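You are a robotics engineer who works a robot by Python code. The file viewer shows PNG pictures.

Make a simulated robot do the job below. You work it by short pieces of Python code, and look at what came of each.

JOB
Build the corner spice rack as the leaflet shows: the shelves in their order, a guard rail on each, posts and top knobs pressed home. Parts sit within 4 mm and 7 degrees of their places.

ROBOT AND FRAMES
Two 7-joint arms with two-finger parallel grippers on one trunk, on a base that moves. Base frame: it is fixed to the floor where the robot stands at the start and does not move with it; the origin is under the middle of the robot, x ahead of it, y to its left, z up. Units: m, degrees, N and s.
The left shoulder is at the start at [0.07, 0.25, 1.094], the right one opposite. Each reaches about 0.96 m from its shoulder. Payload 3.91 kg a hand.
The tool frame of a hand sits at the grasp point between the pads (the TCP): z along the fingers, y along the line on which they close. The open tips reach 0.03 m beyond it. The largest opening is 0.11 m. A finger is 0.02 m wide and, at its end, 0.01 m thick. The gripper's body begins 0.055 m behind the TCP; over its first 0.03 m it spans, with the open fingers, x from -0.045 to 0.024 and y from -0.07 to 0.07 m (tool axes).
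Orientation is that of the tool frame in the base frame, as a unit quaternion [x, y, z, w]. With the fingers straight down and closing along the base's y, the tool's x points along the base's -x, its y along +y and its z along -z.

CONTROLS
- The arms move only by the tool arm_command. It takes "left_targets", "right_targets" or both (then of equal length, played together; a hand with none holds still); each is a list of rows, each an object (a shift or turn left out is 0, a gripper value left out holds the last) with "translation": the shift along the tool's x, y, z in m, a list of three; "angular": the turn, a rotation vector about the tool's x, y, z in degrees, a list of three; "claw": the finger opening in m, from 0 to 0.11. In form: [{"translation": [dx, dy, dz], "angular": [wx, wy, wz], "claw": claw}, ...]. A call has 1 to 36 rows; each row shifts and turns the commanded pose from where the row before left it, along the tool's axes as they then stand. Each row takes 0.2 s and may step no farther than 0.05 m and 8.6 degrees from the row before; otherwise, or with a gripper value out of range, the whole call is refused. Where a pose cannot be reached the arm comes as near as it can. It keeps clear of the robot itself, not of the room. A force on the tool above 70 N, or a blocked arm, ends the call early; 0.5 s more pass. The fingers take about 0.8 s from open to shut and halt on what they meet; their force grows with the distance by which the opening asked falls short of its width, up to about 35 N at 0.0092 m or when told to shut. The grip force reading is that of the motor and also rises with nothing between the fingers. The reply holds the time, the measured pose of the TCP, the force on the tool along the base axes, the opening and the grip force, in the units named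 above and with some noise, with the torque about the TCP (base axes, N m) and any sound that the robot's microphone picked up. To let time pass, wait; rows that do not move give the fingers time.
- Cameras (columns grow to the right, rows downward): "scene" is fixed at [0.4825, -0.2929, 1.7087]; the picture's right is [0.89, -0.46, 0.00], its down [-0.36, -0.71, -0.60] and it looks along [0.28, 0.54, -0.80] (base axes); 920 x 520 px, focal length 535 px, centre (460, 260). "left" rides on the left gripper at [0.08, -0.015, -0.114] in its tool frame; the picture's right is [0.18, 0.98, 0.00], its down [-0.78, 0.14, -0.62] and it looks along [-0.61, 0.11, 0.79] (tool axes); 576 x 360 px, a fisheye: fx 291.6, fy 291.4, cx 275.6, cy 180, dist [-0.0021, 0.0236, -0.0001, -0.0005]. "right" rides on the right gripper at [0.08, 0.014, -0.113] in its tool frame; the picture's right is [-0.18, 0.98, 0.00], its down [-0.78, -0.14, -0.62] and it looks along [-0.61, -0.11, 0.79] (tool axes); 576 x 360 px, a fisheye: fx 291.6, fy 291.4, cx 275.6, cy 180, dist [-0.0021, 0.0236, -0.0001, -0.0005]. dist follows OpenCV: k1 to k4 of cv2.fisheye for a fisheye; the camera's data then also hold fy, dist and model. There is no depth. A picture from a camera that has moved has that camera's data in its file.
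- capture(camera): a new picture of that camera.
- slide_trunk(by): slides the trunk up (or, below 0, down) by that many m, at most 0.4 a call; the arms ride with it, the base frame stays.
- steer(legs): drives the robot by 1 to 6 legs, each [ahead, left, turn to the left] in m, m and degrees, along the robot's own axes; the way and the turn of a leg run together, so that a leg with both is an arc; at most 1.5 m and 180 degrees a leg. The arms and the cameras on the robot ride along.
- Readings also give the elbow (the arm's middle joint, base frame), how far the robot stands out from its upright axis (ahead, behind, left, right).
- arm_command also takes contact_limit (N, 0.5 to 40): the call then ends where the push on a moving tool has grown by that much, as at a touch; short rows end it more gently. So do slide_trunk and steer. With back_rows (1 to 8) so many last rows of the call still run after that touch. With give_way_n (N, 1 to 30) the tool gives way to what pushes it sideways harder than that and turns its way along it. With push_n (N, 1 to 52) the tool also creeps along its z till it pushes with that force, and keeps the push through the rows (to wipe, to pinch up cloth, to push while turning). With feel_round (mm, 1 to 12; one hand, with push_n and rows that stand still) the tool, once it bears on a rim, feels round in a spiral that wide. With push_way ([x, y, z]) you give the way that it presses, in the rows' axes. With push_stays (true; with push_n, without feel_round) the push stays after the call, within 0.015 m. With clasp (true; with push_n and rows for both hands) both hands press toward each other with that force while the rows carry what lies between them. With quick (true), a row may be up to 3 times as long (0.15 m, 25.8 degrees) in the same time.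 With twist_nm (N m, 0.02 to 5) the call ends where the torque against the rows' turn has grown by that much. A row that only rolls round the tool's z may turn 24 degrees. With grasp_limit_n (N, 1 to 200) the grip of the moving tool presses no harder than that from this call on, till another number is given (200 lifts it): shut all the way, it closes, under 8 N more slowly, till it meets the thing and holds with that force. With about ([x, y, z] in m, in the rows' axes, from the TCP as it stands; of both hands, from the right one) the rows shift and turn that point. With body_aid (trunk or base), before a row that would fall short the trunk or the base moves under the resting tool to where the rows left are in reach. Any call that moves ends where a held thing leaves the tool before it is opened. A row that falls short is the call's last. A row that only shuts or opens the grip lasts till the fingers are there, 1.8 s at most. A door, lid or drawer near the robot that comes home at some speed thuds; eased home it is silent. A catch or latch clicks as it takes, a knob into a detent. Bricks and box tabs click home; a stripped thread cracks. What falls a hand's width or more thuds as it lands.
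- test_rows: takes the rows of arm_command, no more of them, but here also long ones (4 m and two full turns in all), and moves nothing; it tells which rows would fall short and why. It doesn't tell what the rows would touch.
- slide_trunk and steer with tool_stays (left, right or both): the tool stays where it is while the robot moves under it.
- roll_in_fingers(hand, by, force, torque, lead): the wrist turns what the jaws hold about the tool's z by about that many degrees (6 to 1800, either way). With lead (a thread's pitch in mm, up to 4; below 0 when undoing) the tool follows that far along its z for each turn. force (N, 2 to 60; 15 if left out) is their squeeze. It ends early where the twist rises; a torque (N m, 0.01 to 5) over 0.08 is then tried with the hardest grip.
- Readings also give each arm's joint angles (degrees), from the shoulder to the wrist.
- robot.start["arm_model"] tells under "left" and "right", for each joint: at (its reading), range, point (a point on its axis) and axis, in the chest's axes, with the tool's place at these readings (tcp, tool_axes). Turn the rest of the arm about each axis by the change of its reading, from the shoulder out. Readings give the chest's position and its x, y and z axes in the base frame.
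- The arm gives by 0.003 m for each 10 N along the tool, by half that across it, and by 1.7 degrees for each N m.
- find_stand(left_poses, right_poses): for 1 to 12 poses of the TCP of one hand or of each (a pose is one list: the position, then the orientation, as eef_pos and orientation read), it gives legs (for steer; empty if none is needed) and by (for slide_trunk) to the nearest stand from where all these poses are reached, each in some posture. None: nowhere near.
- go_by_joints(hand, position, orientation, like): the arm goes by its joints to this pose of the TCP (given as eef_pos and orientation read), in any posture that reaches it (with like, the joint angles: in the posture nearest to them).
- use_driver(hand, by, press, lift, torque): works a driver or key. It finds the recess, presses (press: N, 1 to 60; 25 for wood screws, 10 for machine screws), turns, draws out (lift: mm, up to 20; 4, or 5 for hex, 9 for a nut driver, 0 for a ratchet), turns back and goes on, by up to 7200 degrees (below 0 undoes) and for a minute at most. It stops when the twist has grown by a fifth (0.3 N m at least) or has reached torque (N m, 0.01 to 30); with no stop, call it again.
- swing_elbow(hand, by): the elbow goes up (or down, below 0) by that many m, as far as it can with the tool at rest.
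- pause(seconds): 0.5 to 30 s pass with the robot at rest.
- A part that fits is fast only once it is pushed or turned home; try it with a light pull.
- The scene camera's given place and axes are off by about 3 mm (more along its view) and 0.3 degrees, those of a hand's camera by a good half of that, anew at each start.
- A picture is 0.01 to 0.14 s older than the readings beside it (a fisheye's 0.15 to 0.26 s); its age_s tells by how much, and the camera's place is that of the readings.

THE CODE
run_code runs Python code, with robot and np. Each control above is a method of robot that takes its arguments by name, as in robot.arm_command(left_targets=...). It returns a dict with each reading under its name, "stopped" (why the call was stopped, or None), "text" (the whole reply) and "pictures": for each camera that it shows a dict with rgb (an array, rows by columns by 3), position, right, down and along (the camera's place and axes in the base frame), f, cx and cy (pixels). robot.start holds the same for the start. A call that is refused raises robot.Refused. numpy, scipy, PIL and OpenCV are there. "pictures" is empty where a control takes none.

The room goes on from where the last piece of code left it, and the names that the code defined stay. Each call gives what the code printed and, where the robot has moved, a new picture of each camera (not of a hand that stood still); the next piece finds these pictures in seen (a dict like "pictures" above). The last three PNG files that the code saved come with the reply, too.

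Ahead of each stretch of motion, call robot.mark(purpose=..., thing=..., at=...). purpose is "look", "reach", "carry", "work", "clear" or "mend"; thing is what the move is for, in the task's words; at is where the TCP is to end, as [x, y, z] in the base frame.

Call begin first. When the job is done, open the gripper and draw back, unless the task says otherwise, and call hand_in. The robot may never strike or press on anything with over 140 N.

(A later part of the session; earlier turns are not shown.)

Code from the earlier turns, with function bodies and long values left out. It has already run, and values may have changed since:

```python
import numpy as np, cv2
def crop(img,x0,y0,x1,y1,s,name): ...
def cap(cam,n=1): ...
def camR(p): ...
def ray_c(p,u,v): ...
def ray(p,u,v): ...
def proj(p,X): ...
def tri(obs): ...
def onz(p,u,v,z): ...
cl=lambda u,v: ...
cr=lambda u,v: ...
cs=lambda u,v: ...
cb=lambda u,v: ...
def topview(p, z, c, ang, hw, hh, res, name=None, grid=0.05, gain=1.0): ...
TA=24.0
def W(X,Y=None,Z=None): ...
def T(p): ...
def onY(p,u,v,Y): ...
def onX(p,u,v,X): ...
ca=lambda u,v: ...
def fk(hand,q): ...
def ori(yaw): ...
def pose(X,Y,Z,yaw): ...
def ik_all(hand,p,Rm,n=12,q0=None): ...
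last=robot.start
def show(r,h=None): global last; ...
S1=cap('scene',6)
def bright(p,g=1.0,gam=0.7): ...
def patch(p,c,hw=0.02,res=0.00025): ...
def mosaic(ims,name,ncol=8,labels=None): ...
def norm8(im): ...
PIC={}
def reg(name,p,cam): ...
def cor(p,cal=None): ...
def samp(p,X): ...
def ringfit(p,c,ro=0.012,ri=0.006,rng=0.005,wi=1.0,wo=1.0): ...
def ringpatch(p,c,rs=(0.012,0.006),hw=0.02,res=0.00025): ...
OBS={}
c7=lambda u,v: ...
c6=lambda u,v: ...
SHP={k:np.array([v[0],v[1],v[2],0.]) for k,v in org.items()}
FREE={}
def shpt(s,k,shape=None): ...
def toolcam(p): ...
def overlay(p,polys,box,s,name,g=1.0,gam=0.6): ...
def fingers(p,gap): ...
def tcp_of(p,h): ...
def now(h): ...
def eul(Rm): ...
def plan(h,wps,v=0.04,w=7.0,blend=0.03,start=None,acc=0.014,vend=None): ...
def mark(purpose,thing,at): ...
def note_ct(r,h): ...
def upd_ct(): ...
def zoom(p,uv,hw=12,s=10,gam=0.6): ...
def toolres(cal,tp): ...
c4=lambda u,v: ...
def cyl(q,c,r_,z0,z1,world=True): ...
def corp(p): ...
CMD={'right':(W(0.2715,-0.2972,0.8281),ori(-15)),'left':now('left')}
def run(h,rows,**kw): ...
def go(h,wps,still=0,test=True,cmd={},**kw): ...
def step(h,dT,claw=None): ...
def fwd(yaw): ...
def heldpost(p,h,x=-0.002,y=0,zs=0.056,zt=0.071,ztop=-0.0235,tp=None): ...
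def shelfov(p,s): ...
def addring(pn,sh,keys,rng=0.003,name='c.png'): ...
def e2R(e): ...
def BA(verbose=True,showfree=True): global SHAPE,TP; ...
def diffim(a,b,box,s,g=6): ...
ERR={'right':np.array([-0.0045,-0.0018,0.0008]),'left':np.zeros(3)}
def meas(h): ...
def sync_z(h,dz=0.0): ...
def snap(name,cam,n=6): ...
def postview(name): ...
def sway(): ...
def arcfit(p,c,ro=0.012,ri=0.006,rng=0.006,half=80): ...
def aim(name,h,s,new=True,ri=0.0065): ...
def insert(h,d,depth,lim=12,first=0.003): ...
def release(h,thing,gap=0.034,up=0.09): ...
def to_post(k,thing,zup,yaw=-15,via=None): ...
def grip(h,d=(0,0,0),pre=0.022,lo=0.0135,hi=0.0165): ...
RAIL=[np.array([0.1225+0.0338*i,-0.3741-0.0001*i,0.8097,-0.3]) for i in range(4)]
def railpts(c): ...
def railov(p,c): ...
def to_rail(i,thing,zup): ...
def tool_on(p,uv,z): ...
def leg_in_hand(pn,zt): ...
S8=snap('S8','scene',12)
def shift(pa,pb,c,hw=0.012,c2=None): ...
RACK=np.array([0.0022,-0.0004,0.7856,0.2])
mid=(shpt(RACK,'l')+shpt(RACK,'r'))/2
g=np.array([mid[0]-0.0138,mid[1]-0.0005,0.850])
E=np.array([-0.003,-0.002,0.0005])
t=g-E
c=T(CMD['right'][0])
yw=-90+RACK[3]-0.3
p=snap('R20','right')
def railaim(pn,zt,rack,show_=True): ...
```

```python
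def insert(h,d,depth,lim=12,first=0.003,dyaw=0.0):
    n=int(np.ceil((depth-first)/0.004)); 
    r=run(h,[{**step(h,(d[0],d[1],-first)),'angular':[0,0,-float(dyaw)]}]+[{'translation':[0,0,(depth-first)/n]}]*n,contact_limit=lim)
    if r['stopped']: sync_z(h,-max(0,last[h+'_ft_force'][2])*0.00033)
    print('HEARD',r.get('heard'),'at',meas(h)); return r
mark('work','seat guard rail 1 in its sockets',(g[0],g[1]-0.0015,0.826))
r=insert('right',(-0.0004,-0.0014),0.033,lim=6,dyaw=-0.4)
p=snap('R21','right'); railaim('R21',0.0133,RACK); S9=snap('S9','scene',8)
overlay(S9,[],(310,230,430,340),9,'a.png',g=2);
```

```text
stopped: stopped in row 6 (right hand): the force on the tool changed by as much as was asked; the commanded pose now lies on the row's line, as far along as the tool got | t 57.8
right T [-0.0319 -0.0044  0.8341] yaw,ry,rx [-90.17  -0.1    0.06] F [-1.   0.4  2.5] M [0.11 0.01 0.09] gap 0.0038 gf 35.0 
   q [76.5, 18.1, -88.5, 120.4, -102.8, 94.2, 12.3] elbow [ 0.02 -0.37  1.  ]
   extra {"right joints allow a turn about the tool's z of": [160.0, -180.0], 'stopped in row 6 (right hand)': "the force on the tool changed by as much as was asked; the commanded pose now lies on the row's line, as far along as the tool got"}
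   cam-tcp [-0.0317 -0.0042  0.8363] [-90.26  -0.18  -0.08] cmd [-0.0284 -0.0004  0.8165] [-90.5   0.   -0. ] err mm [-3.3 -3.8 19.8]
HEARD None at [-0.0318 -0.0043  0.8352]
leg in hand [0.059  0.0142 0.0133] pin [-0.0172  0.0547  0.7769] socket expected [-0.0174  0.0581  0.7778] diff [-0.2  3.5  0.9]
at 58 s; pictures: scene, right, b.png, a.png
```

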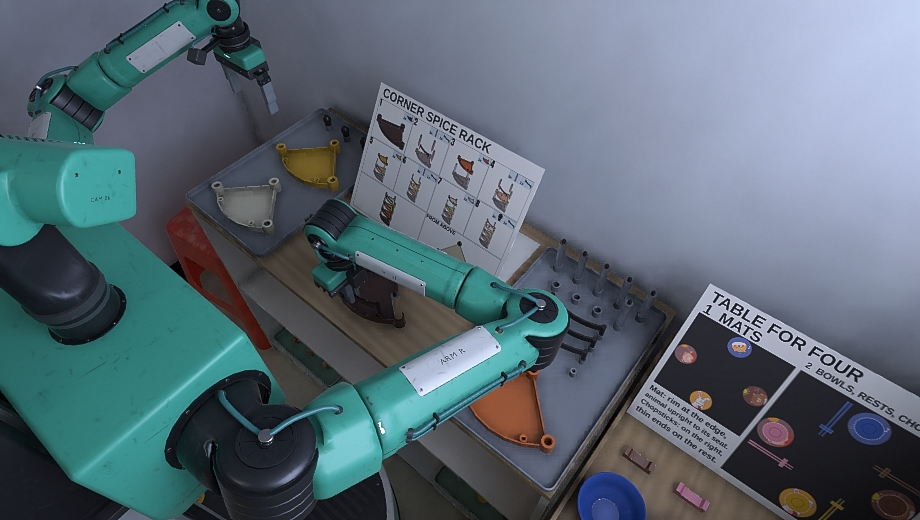

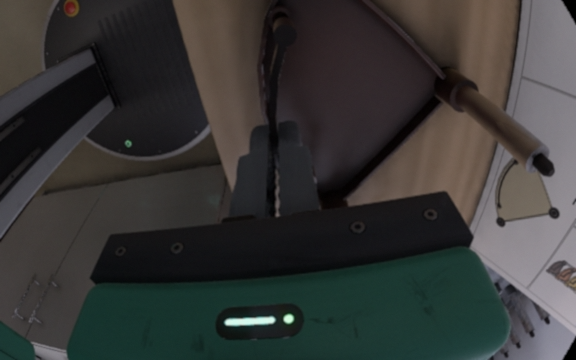

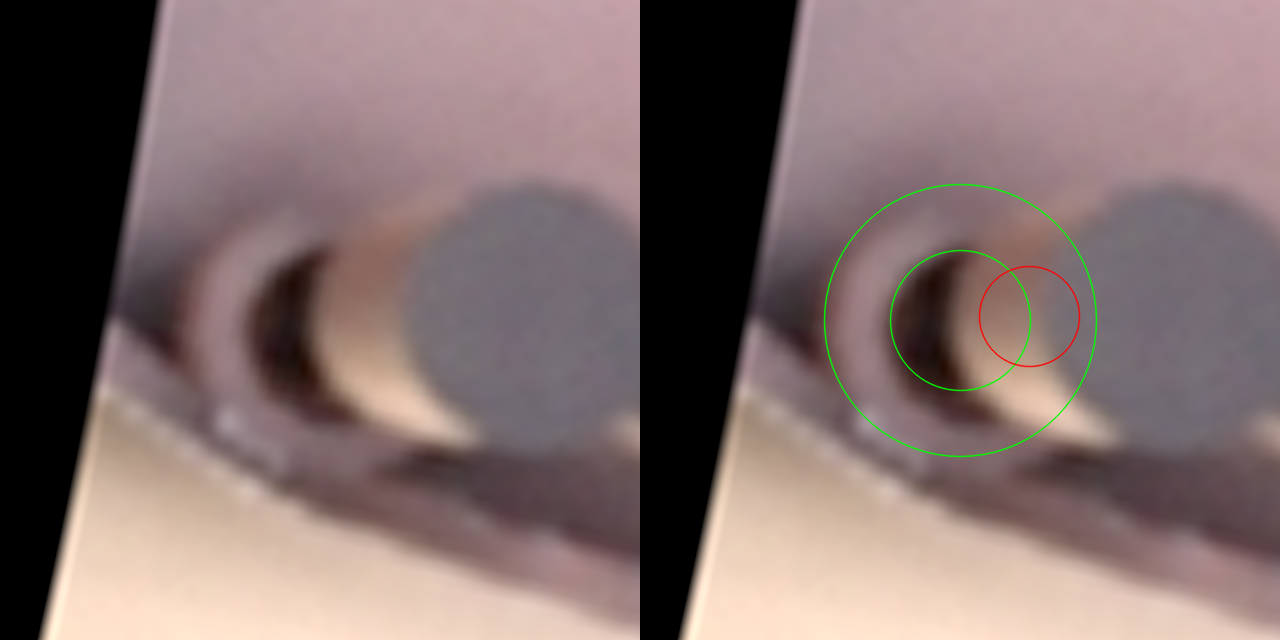

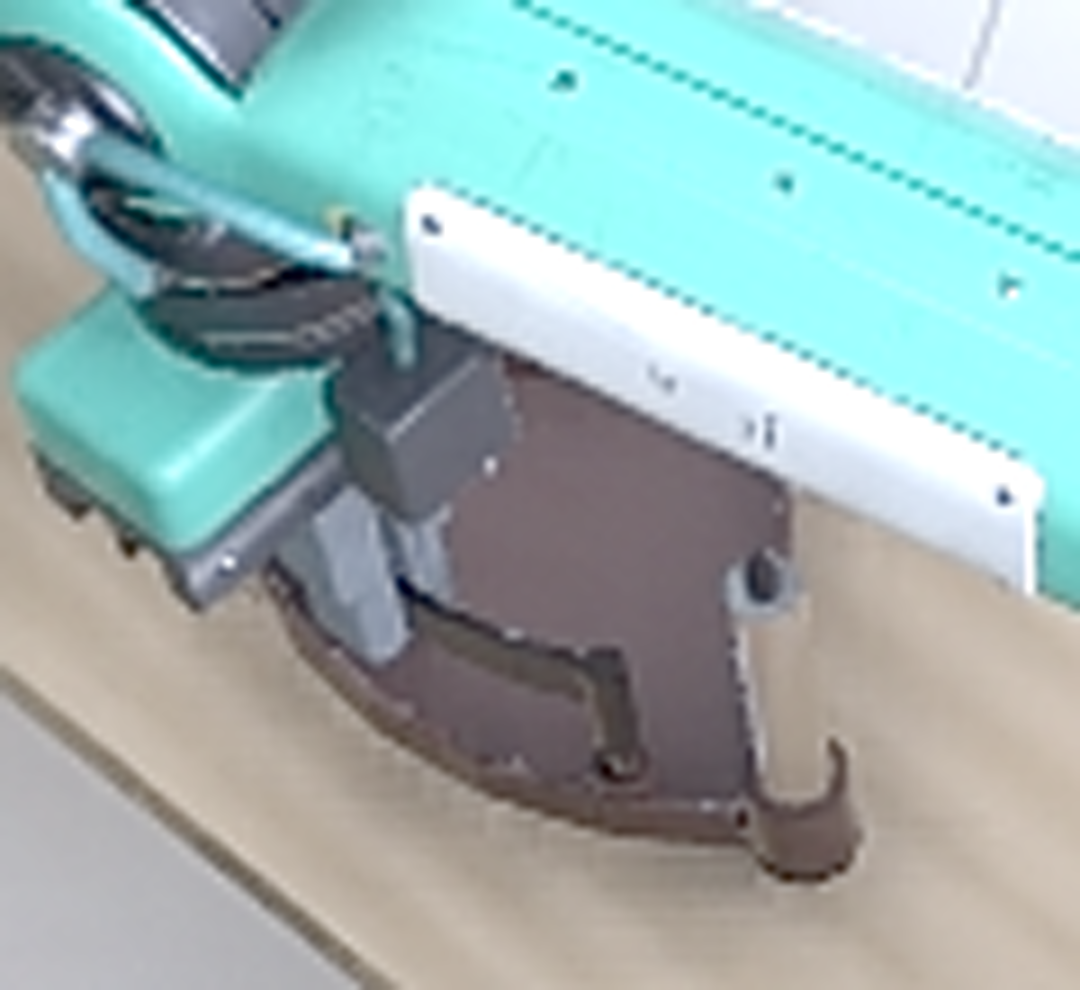

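```python
mark('mend','guard rail 1 back over its sockets',(-0.0326,-0.0016,0.837))
r=run('right',[step('right',(-0.0003,0.0005,0.002)),step('right',(-0.0003,0.0008,0.0005)),{}])
p=snap('R22','right'); railaim('R22',0.0133,RACK); print(meas('right'))
```

```text
stopped: None | t 58.5
right T [-0.0326 -0.0036  0.8371] yaw,ry,rx [-90.33  -0.12  -0.19] F [-0.7 -0.7 -0.3] M [ 0.02 -0.02 -0.02] gap 0.0038 gf 34.9 
   q [76.7, 17.8, -88.3, 120.4, -102.4, 94.4, 12.6] elbow [ 0.02 -0.37  1.  ]
   extra {"right joints allow a turn about the tool's z of": [160.0, -180.0]}
   cam-tcp [-0.0311 -0.0024  0.8374] [-90.32  -0.09  -0.12] cmd [-0.029   0.0009  0.8361] [-90.5   0.   -0. ] err mm [-2.1 -3.3  1.4]
leg in hand [0.0622 0.0143 0.0133] pin [-0.017   0.059   0.7788] socket expected [-0.0174  0.0581  0.7778] diff [-0.4 -0.9 -1. ]
[-0.0318 -0.003   0.8373]
at 59 s; pictures: scene, b.png
```

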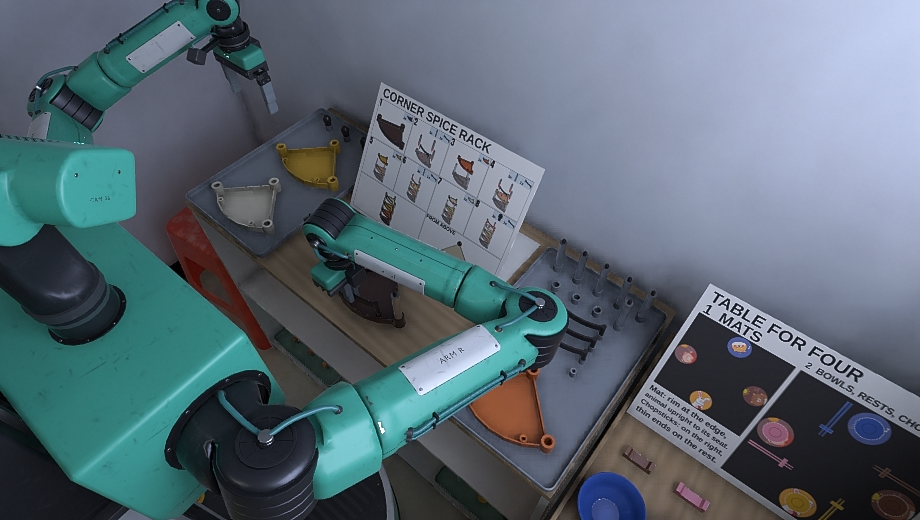

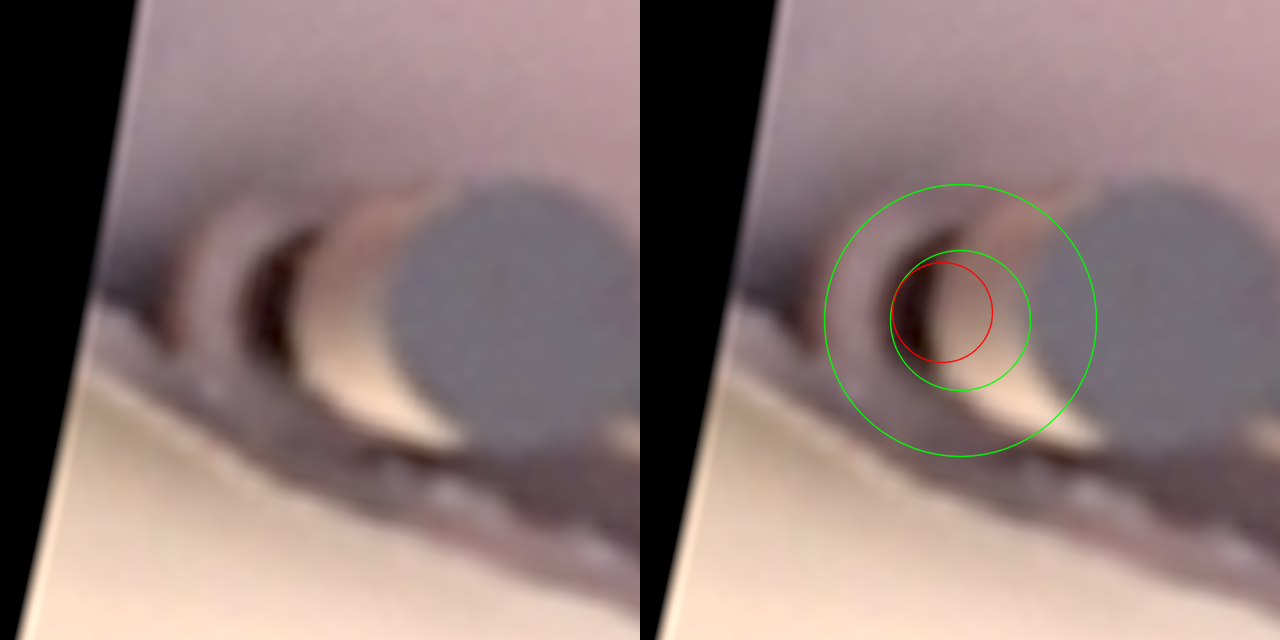

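```python
LEG=np.array([0.059,0.0142,0.0133])
def railaim(pn,lg,rack,name='b.png'):
    p=PIC[pn]; q=cor(p); P_,Rm=tcp_of(p,p['cam']); s=shpt(rack,'l')
    ax=T(P_+Rm@(lg+[0,0,0.045])); f=arcfit(q,s,0.007,0.0042,rng=0.003,half=60)
    print('pin',ax,'socket expected',s,'fit',f,'move(exp)',np.round((s-ax)*1e3,1),'move(fit)',np.round((f-ax)*1e3,1))
    a=norm8(patch(q,s,0.016,0.00005)); b=a.copy()
    for c,r_,col in [(f,0.007,(0,255,0)),(f,0.0042,(0,255,0)),(ax,0.0025,(255,0,0))]:
        cv2.circle(b,(int(320-(c[1]-s[1])/0.00005),int(320-(c[0]-s[0])/0.00005)),int(r_/0.00005),col,1,cv2.LINE_AA)
    mosaic([a,b],name)
def wait(h,t=0.5):
    r=robot.pause(seconds=t); note_ct(r,h); upd_ct(); show(r,h); print('   meas',meas(h)); return r
wait('right')
p=snap('R23','right'); railaim('R22',LEG,RACK,'a.png'); railaim('R23',LEG,RACK)
```

```text
stopped: None | t 59.0
right T [-0.0325 -0.0035  0.8372] yaw,ry,rx [-90.33  -0.06  -0.1 ] F [-0.2  0.1 -0.2] M [-0.01  0.    0.01] gap 0.0038 gf 35.2 
   q [76.7, 17.8, -88.3, 120.4, -102.5, 94.4, 12.5] elbow [ 0.02 -0.37  1.  ]
   extra {'left_mean force': [0.15, 0.18, 0.3], 'right_mean force': [0.06, 0.32, 0.15]}
   meas [-0.0318 -0.0029  0.8373]
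pin [-0.0172  0.0557  0.7788] socket expected [-0.0174  0.0581  0.7778] fit [-0.0171  0.0581  0.7778] move(exp) [-0.1  2.4 -1. ] move(fit) [ 0.2  2.4 -1. ]
pin [-0.0172  0.0559  0.779 ] socket expected [-0.0174  0.0581  0.7778] fit [-0.0175  0.0583  0.7778] move(exp) [-0.2  2.2 -1.2] move(fit) [-0.3  2.4 -1.2]
at 59 s; pictures: scene, a.png, b.png
```

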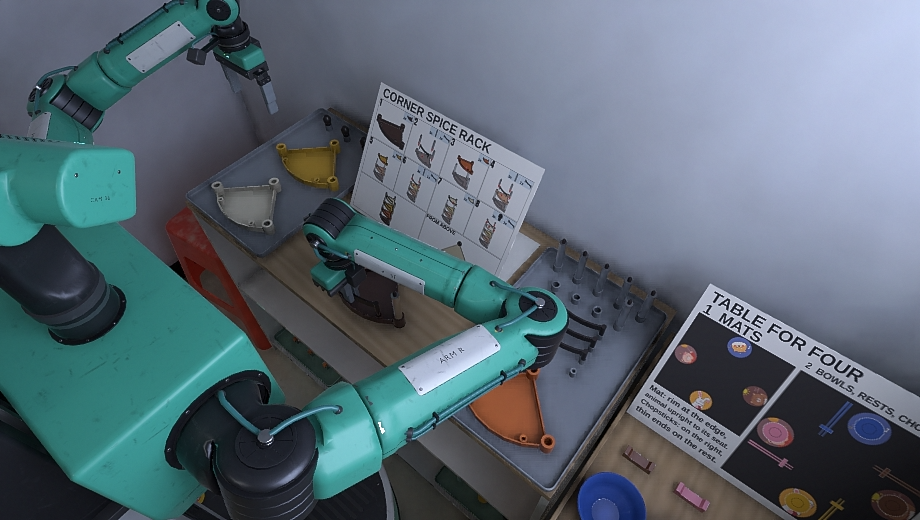

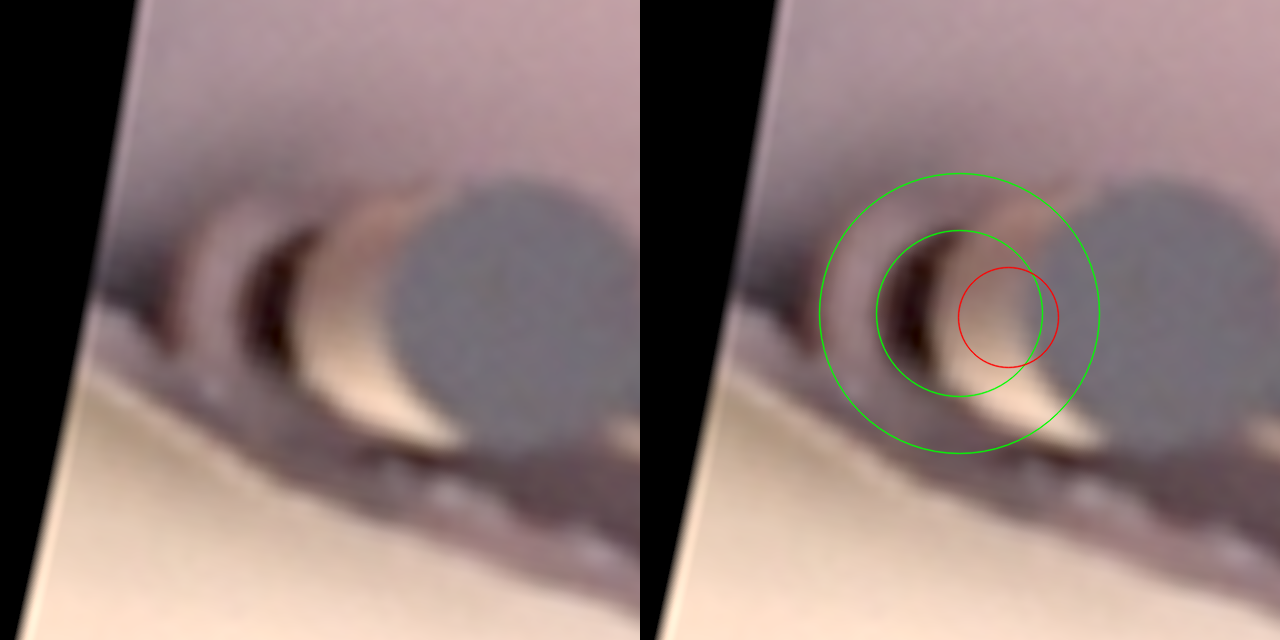

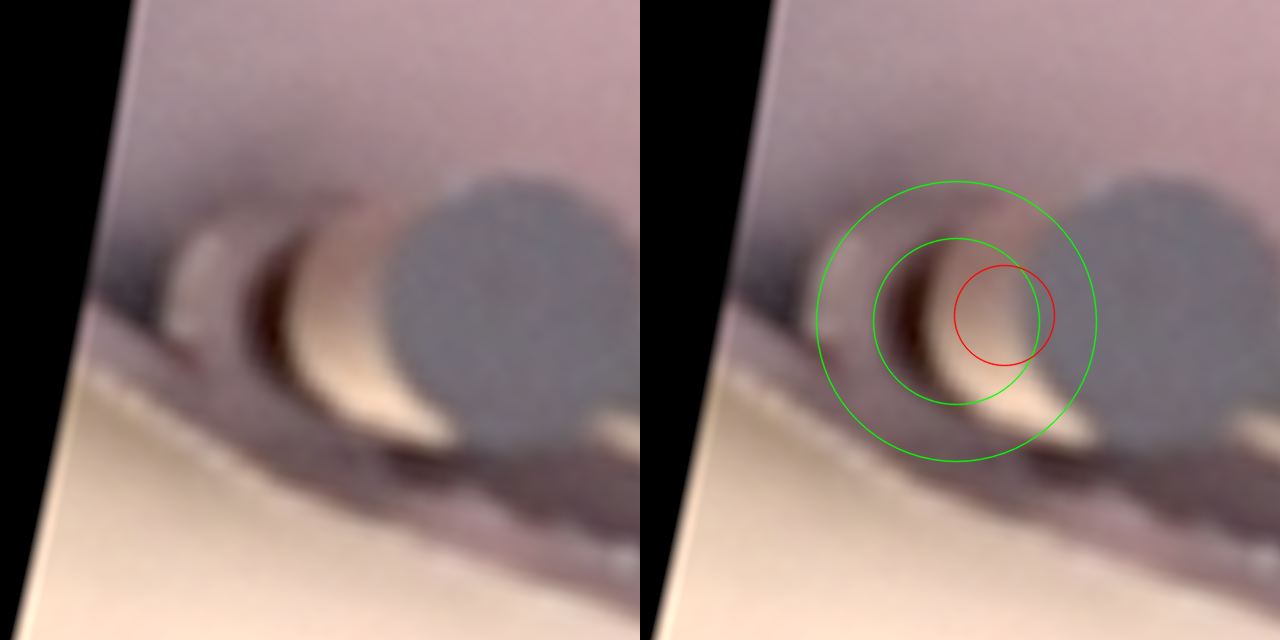

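```python
mark('work','seat guard rail 1 in its sockets',(-0.032,-0.0007,0.826))
r=insert('right',(-0.0001,0.0022),0.019,lim=6,first=0.0002)
p=snap('R24','right'); railaim('R24',LEG,RACK); S9=snap('S9','scene',8)
overlay(S9,[],(310,230,430,340),9,'a.png',g=2);
```

```text
stopped: stopped in row 4 (right hand): the force on the tool changed by as much as was asked; the commanded pose now lies on the row's line, as far along as the tool got | t 60.3
right T [-0.0318  0.0005  0.8339] yaw,ry,rx [-90.33  -0.06  -0.1 ] F [-0.1  0.9 -0.5] M [ 0.02 -0.01  0.03] gap 0.0038 gf 35.1 
   q [76.5, 17.3, -88.6, 120.0, -102.8, 94.2, 12.6] elbow [ 0.02 -0.37  1.  ]
   extra {"right joints allow a turn about the tool's z of": [160.0, -180.0], 'stopped in row 4 (right hand)': "the force on the tool changed by as much as was asked; the commanded pose now lies on the row's line, as far along as the tool got"}
   cam-tcp [-0.0314 -0.0005  0.8343] [-90.29  -0.15  -0.14] cmd [-0.0291  0.0031  0.8171] [-90.5   0.   -0. ] err mm [-2.4 -3.7 17.3]
HEARD None at [-0.0316 -0.      0.8341]
pin [-0.017   0.0588  0.7757] socket expected [-0.0174  0.0581  0.7778] fit [-0.0174  0.0544  0.7778] move(exp) [-0.4 -0.6  2.1] move(fit) [-0.4 -4.3  2.1]
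at 60 s; pictures: scene, right, b.png, a.png
```

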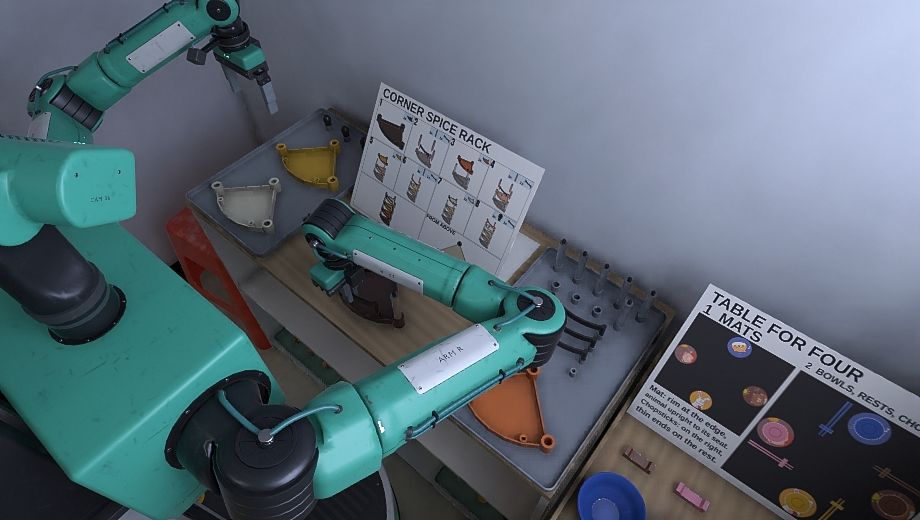

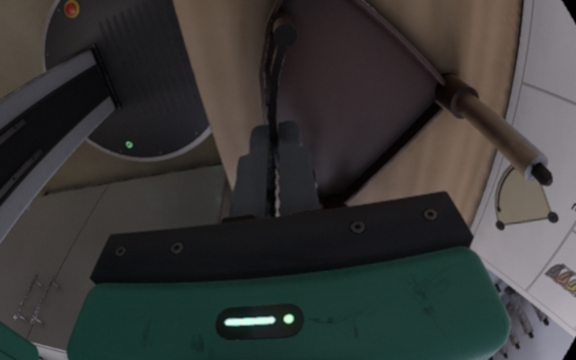

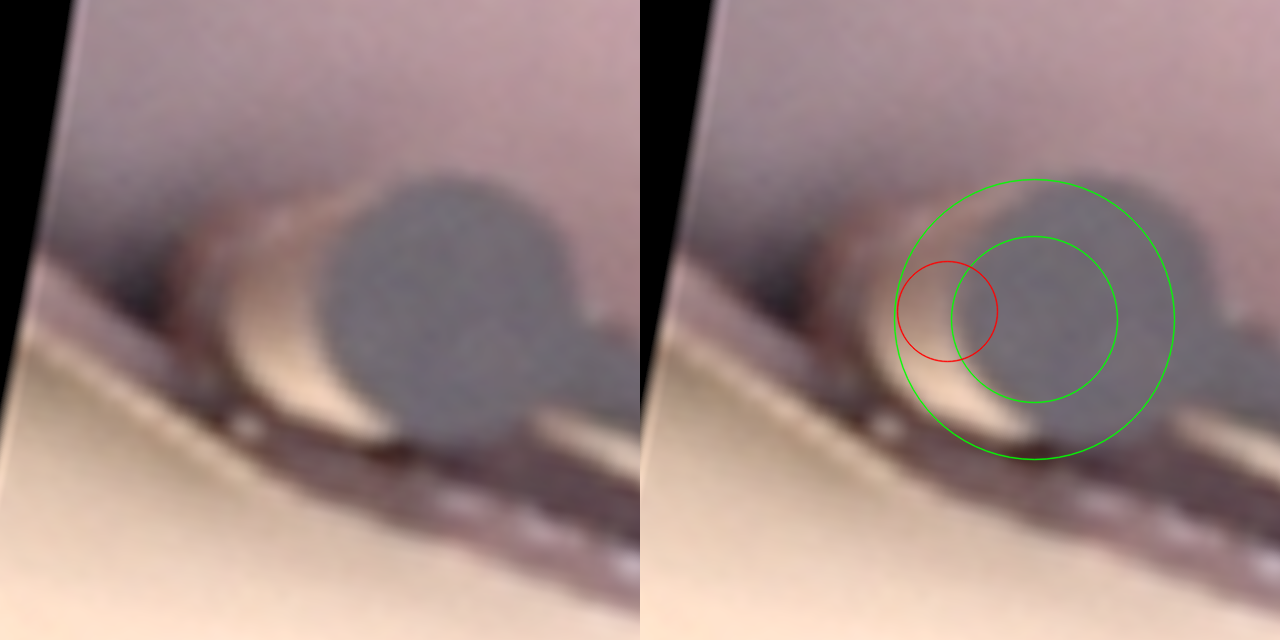

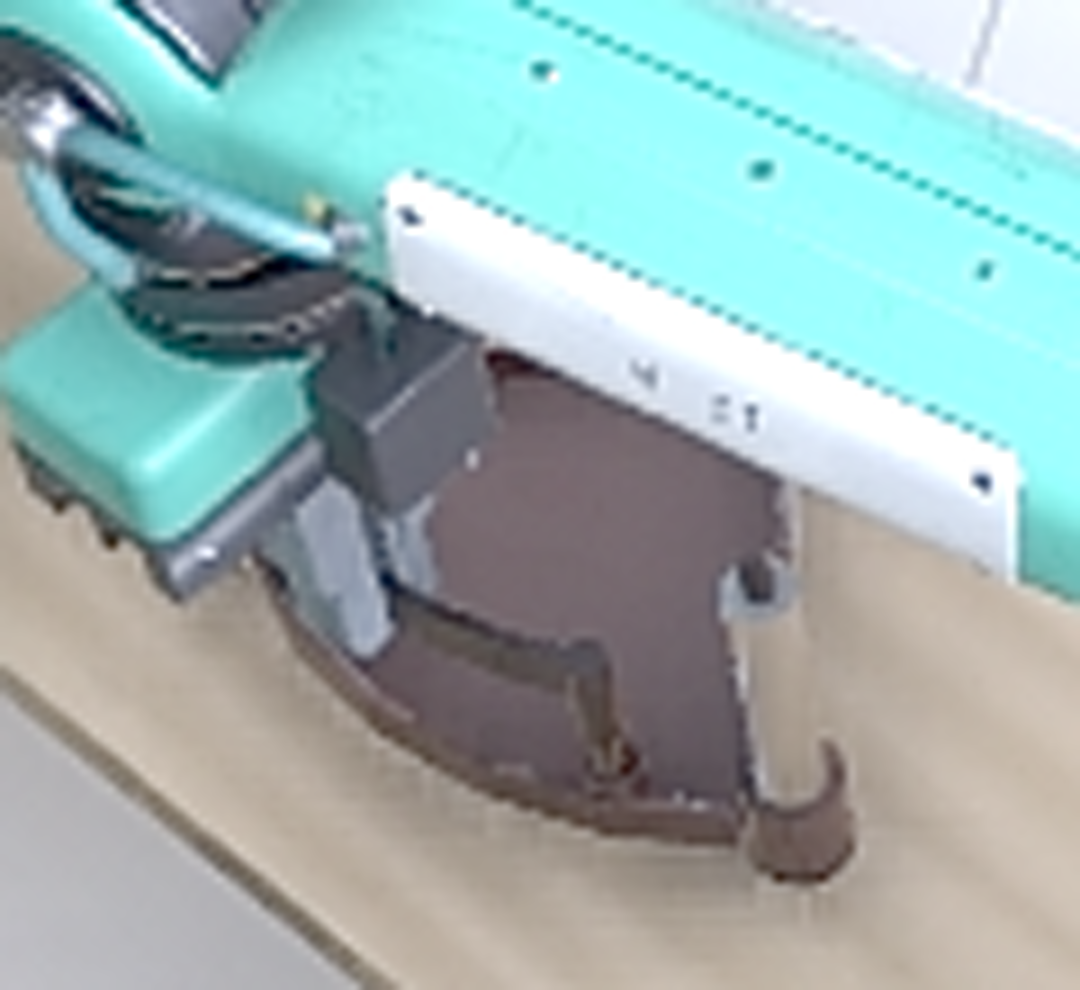

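```python
S9=snap('S9','scene',16)
P_,Rm=tcp_of(PIC['R24'],'right'); c=T(P_+Rm@np.array([0.0003,0.0141,0.0133])); rc=np.r_[c,eul(Rm)[0]+90]; print(rc)
box=(362,292,394,324)
a=overlay(S9,railov(S9,rc)+shelfov(S9,RACK),box,14,None,g=2.5); b=overlay(S9,[],box,14,None,g=2.5); c_=overlay(S8,[],box,14,None,g=2.5)
d_=overlay(S8,shelfov(S8,RACK),box,14,None,g=2.5)
mosaic([a,b,c_,diffim(S9,S8,box,14,10),d_],'a.png',3)
overlay(PIC['R24'],shelfov(PIC['R24'],RACK)+railov(PIC['R24'],rc),(220,0,500,230),4,'b.png',g=2);
crop(bright(PIC['R15'],1.5),110,0,260,125,8,'c.png')
```

```text
[-0.0175  0.0002  0.8208 -0.3081]
at 60 s; pictures: a.png, b.png, c.png
```

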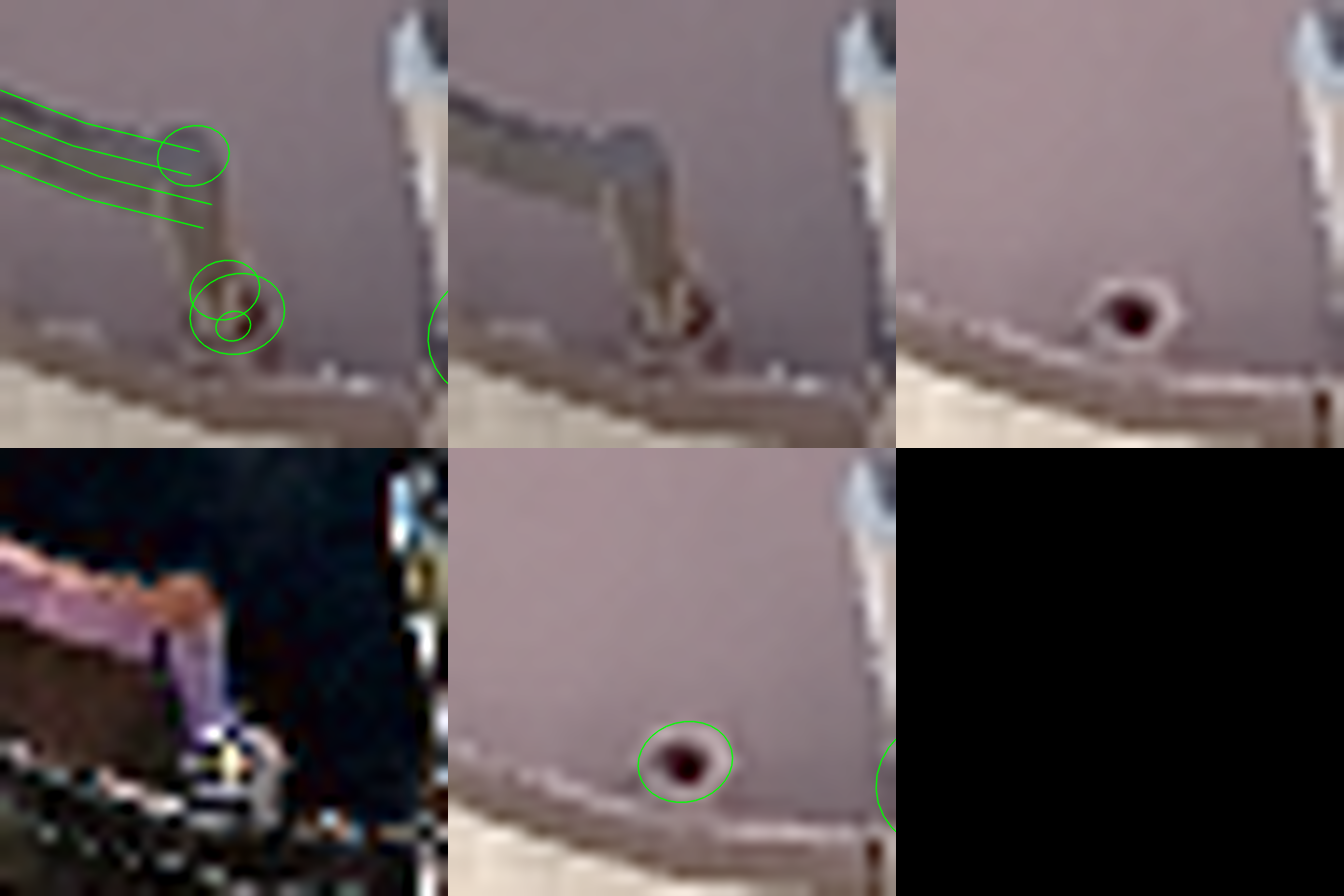

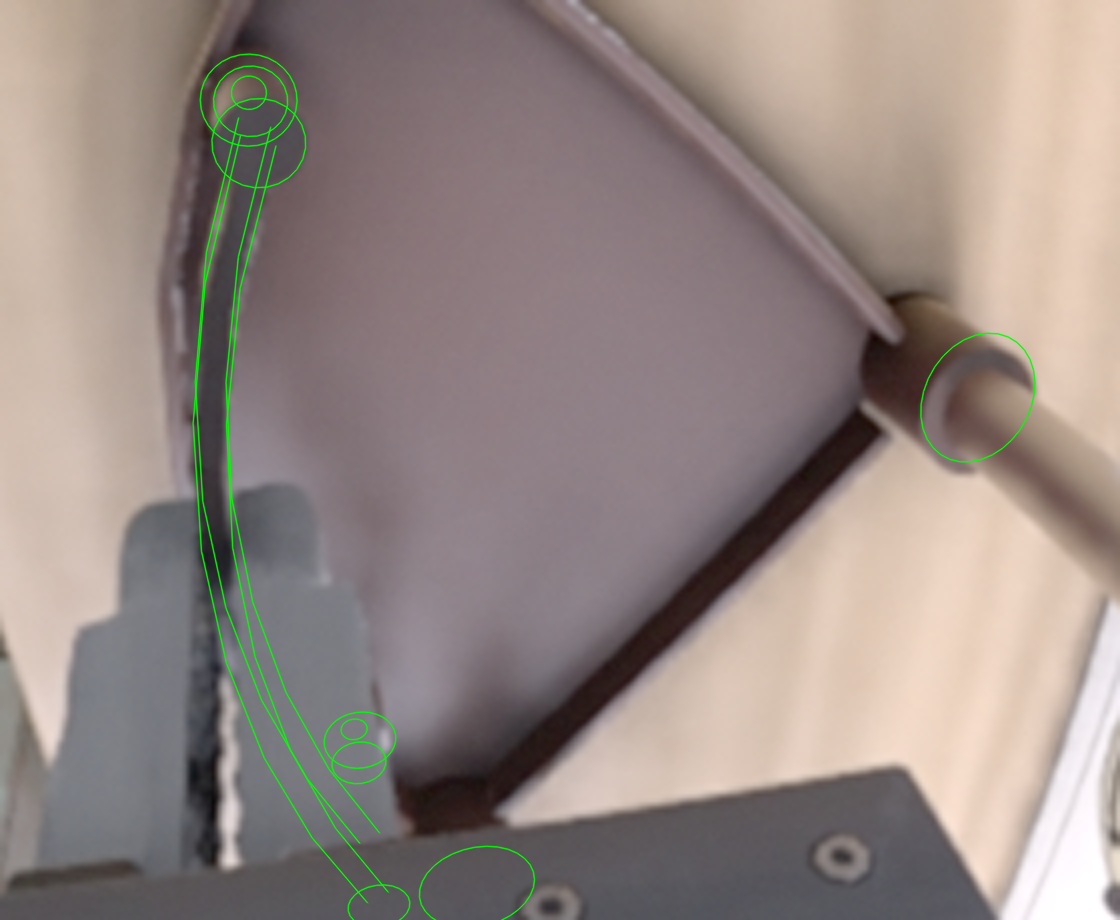

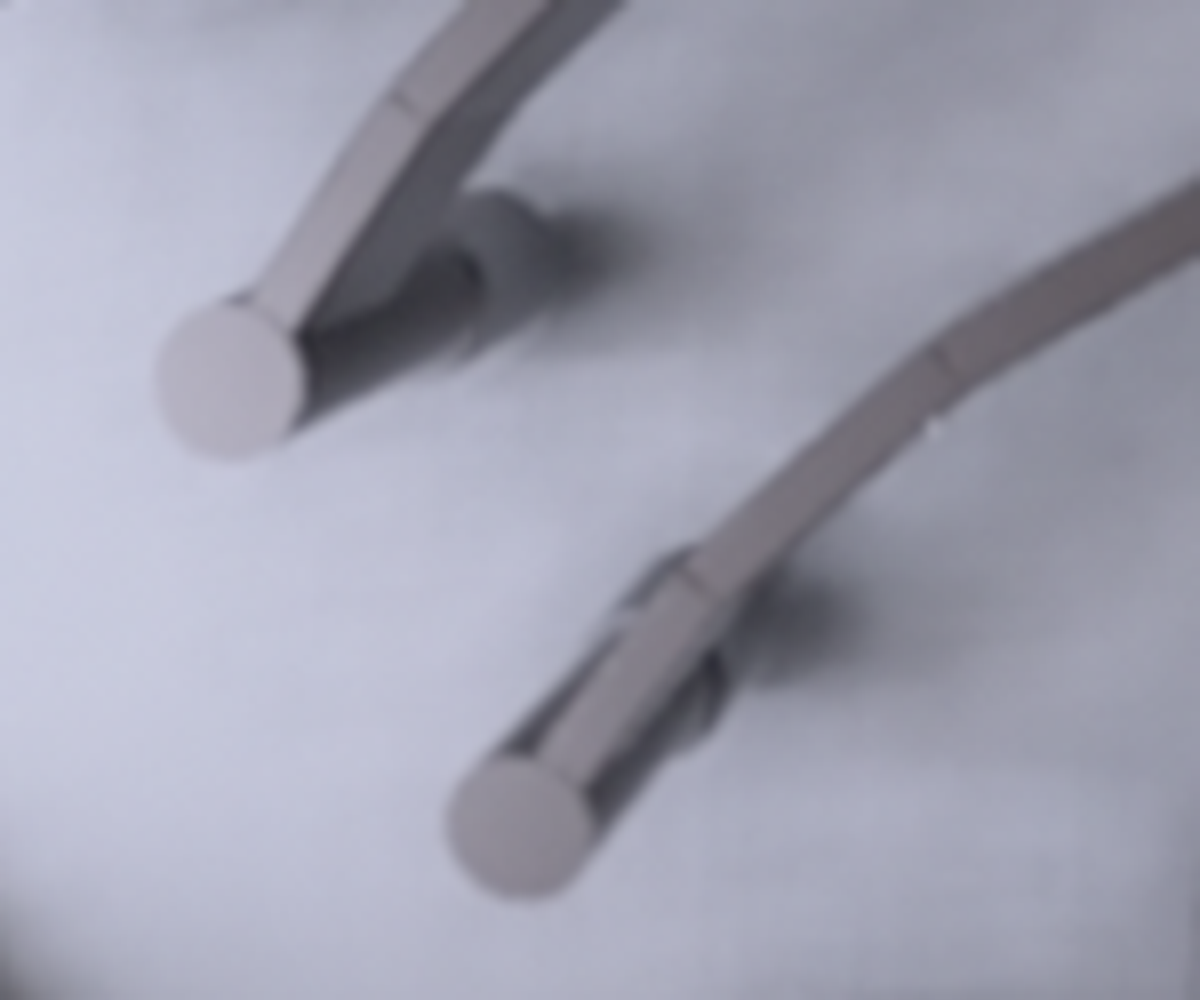

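```python
def linefit(p,a,b,wid=0.006,n=25):
    """find slope/offset of the dominant straight pattern between table points a,b; returns angle change (deg) and profile"""
    q=cor(p); a=np.array(a); b=np.array(b); d=(b-a); L=np.linalg.norm(d); d/=L; nn=np.array([-d[1],d[0],0])
    s=np.linspace(-L/2,L/2,n); o=np.arange(-wid,wid,0.0002); best=[]
    angs=np.arange(-3,3.01,0.05)
    for an in angs:
        X=(a+b)/2+s[:,None,None]*d+(o[None,:,None]+np.tan(np.radians(an))*s[:,None,None])*nn
        I=np.log(samp(q,X).clip(1)+5); g=np.diff(I,axis=1).mean(0); best.append((g**2).sum())
    return angs[np.argmax(best)]
def rimyaw(p,rack,side,f0=0.2,f1=0.8,dz=-0.016):
    A=shpt(rack,'A')+[0,0,dz]; B=shpt(rack,side)+[0,0,dz]
    return round(rack[3]+linefit(p,A+(B-A)*f0,A+(B-A)*f1),2)
for n in ['R20','R21','R23','R24']: print(n,rimyaw(PIC[n],RACK,'L',0.15,0.7),rimyaw(PIC[n],RACK,'R',0.2,0.8),eul(tcp_of(PIC[n],'right')[1]))
for n in ['R5','R7','R13','R14','R16','R17']: print(n,rimyaw(PIC[n],RACK,'R',0.25,0.8))
for n,p in [('S1',S1),('S8',S8)]: print(n,rimyaw(p,RACK,'L'))
print('orange',rimyaw(PIC['R19'],SHP['or'],'L'),rimyaw(PIC['R19'],SHP['or'],'R',0.2,0.7),SHP['or'])
mosaic([topview(cor(PIC['R24']),z,W(0.04,0,0),TA,0.09,0.08,0.00028,gain=3,grid=0.01) for z in (0.7778,0.7856)],'a.png')
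```

```text
R20 -0.2 -0.35 [-89.8165  -0.0856  -0.2918]
R21 -0.35 -0.45 [-90.2193  -0.1369  -0.0091]
R23 -0.4 -0.45 [-90.3197  -0.0787  -0.0961]
R24 -0.5 -0.7 [-90.3081  -0.1081  -0.1182]
R5 0.65
R7 0.95
R13 0.5
R14 0.3
R16 0.3
R17 -0.0
S1 0.4
S8 -0.35
orange -0.14 -0.09 [-0.0217 -0.3731  0.7896 -0.3403]
at 60 s; pictures: a.png
```

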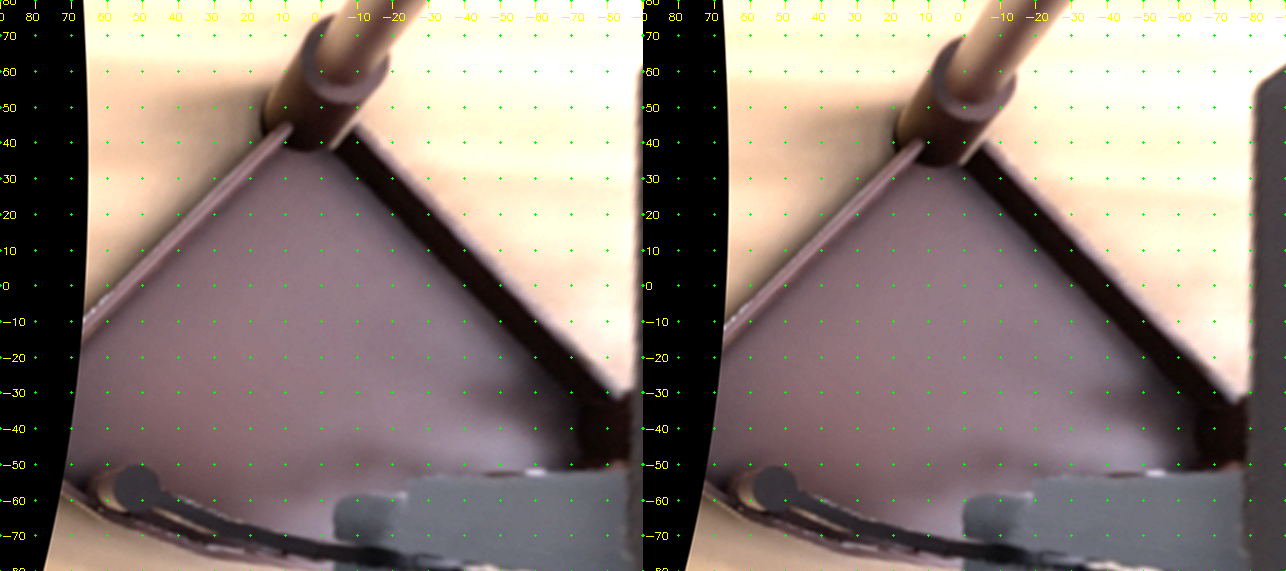

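```python
def resync(h,E=None):
    E=ERR[h] if E is None else E
    CMD[h]=(W(meas(h)-E),CMD[h][1])
def feel(h,rad=3,push=10,n=2):
    E=meas(h)-T(CMD[h][0])
    r=run(h,[{}]*n,push_n=push,feel_round=rad)
    E[2]=0.0008+max(0,last[h+'_ft_force'][2])*0.00033; resync(h,E)
    print('HEARD',r.get('heard'),'at',meas(h)); return r
r=feel('right'); print(r['text'][-500:])
p=snap('R25','right'); railaim('R25',LEG,RACK); S9=snap('S9','scene',8)
overlay(S9,[],(310,230,430,340),9,'a.png',g=2);
```

```text
stopped: None | t 78.3
right T [-0.0312 -0.003   0.8217] yaw,ry,rx [-91.16  -0.51   0.05] F [3.1 2.5 7.1] M [ 0.09 -0.18  0.21] gap 0.0038 gf 35.1 
   q [75.1, 18.0, -89.6, 120.0, -105.0, 93.3, 13.0] elbow [ 0.02 -0.37  1.  ]
   extra {'left_mean force': [0.05, -0.04, -0.03], 'right_mean force': [0.12, -0.49, 7.25], "right joints allow a turn about the tool's z of": [170.0, -180.0], 'the right tool went since the first touch': [0.0025, -0.0027, -0.0007]}
   cam-tcp [-0.031  -0.0029  0.8215] [-91.27  -0.54   0.12] cmd [-0.0291  0.0031  0.8333] [-90.5   0.   -0. ] err mm [ -1.9  -6.  -11.8]
HEARD None at [-0.0311 -0.0029  0.8216]

right_joint angles: [75.1, 18.0, -89.6, 120.0, -105.0, 93.3, 13.0]
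right_elbow: [0.7556, 0.0107, 0.9958]
right joints allow a turn about the tool's z of: [170.0, -180.0]
the right tool went since the first touch: [0.0025, -0.0027, -0.0007]
trunk travel left (down, up): [-0.529, 0.411]
robot x, y, heading: [0.2022, 0.1536, 24.2]
stands out: [0.607, 0.29, 0.684, 0.415]
chest position: [0.2062, 0.1555, 1.0941]
chest axes: [[0.911, 0.4123, -0.0035], [-0.4123, 0.911, -0.0016], [0.0025, 0.0029, 1.0]]
pin [-0.0151  0.0558  0.7635] socket expected [-0.0174  0.0581  0.7778] fit [-0.018   0.0599  0.7778] move(exp) [-2.3  2.3 14.3] move(fit) [-2.9  4.  14.3]
at 78 s; pictures: scene, right, b.png, a.png
```

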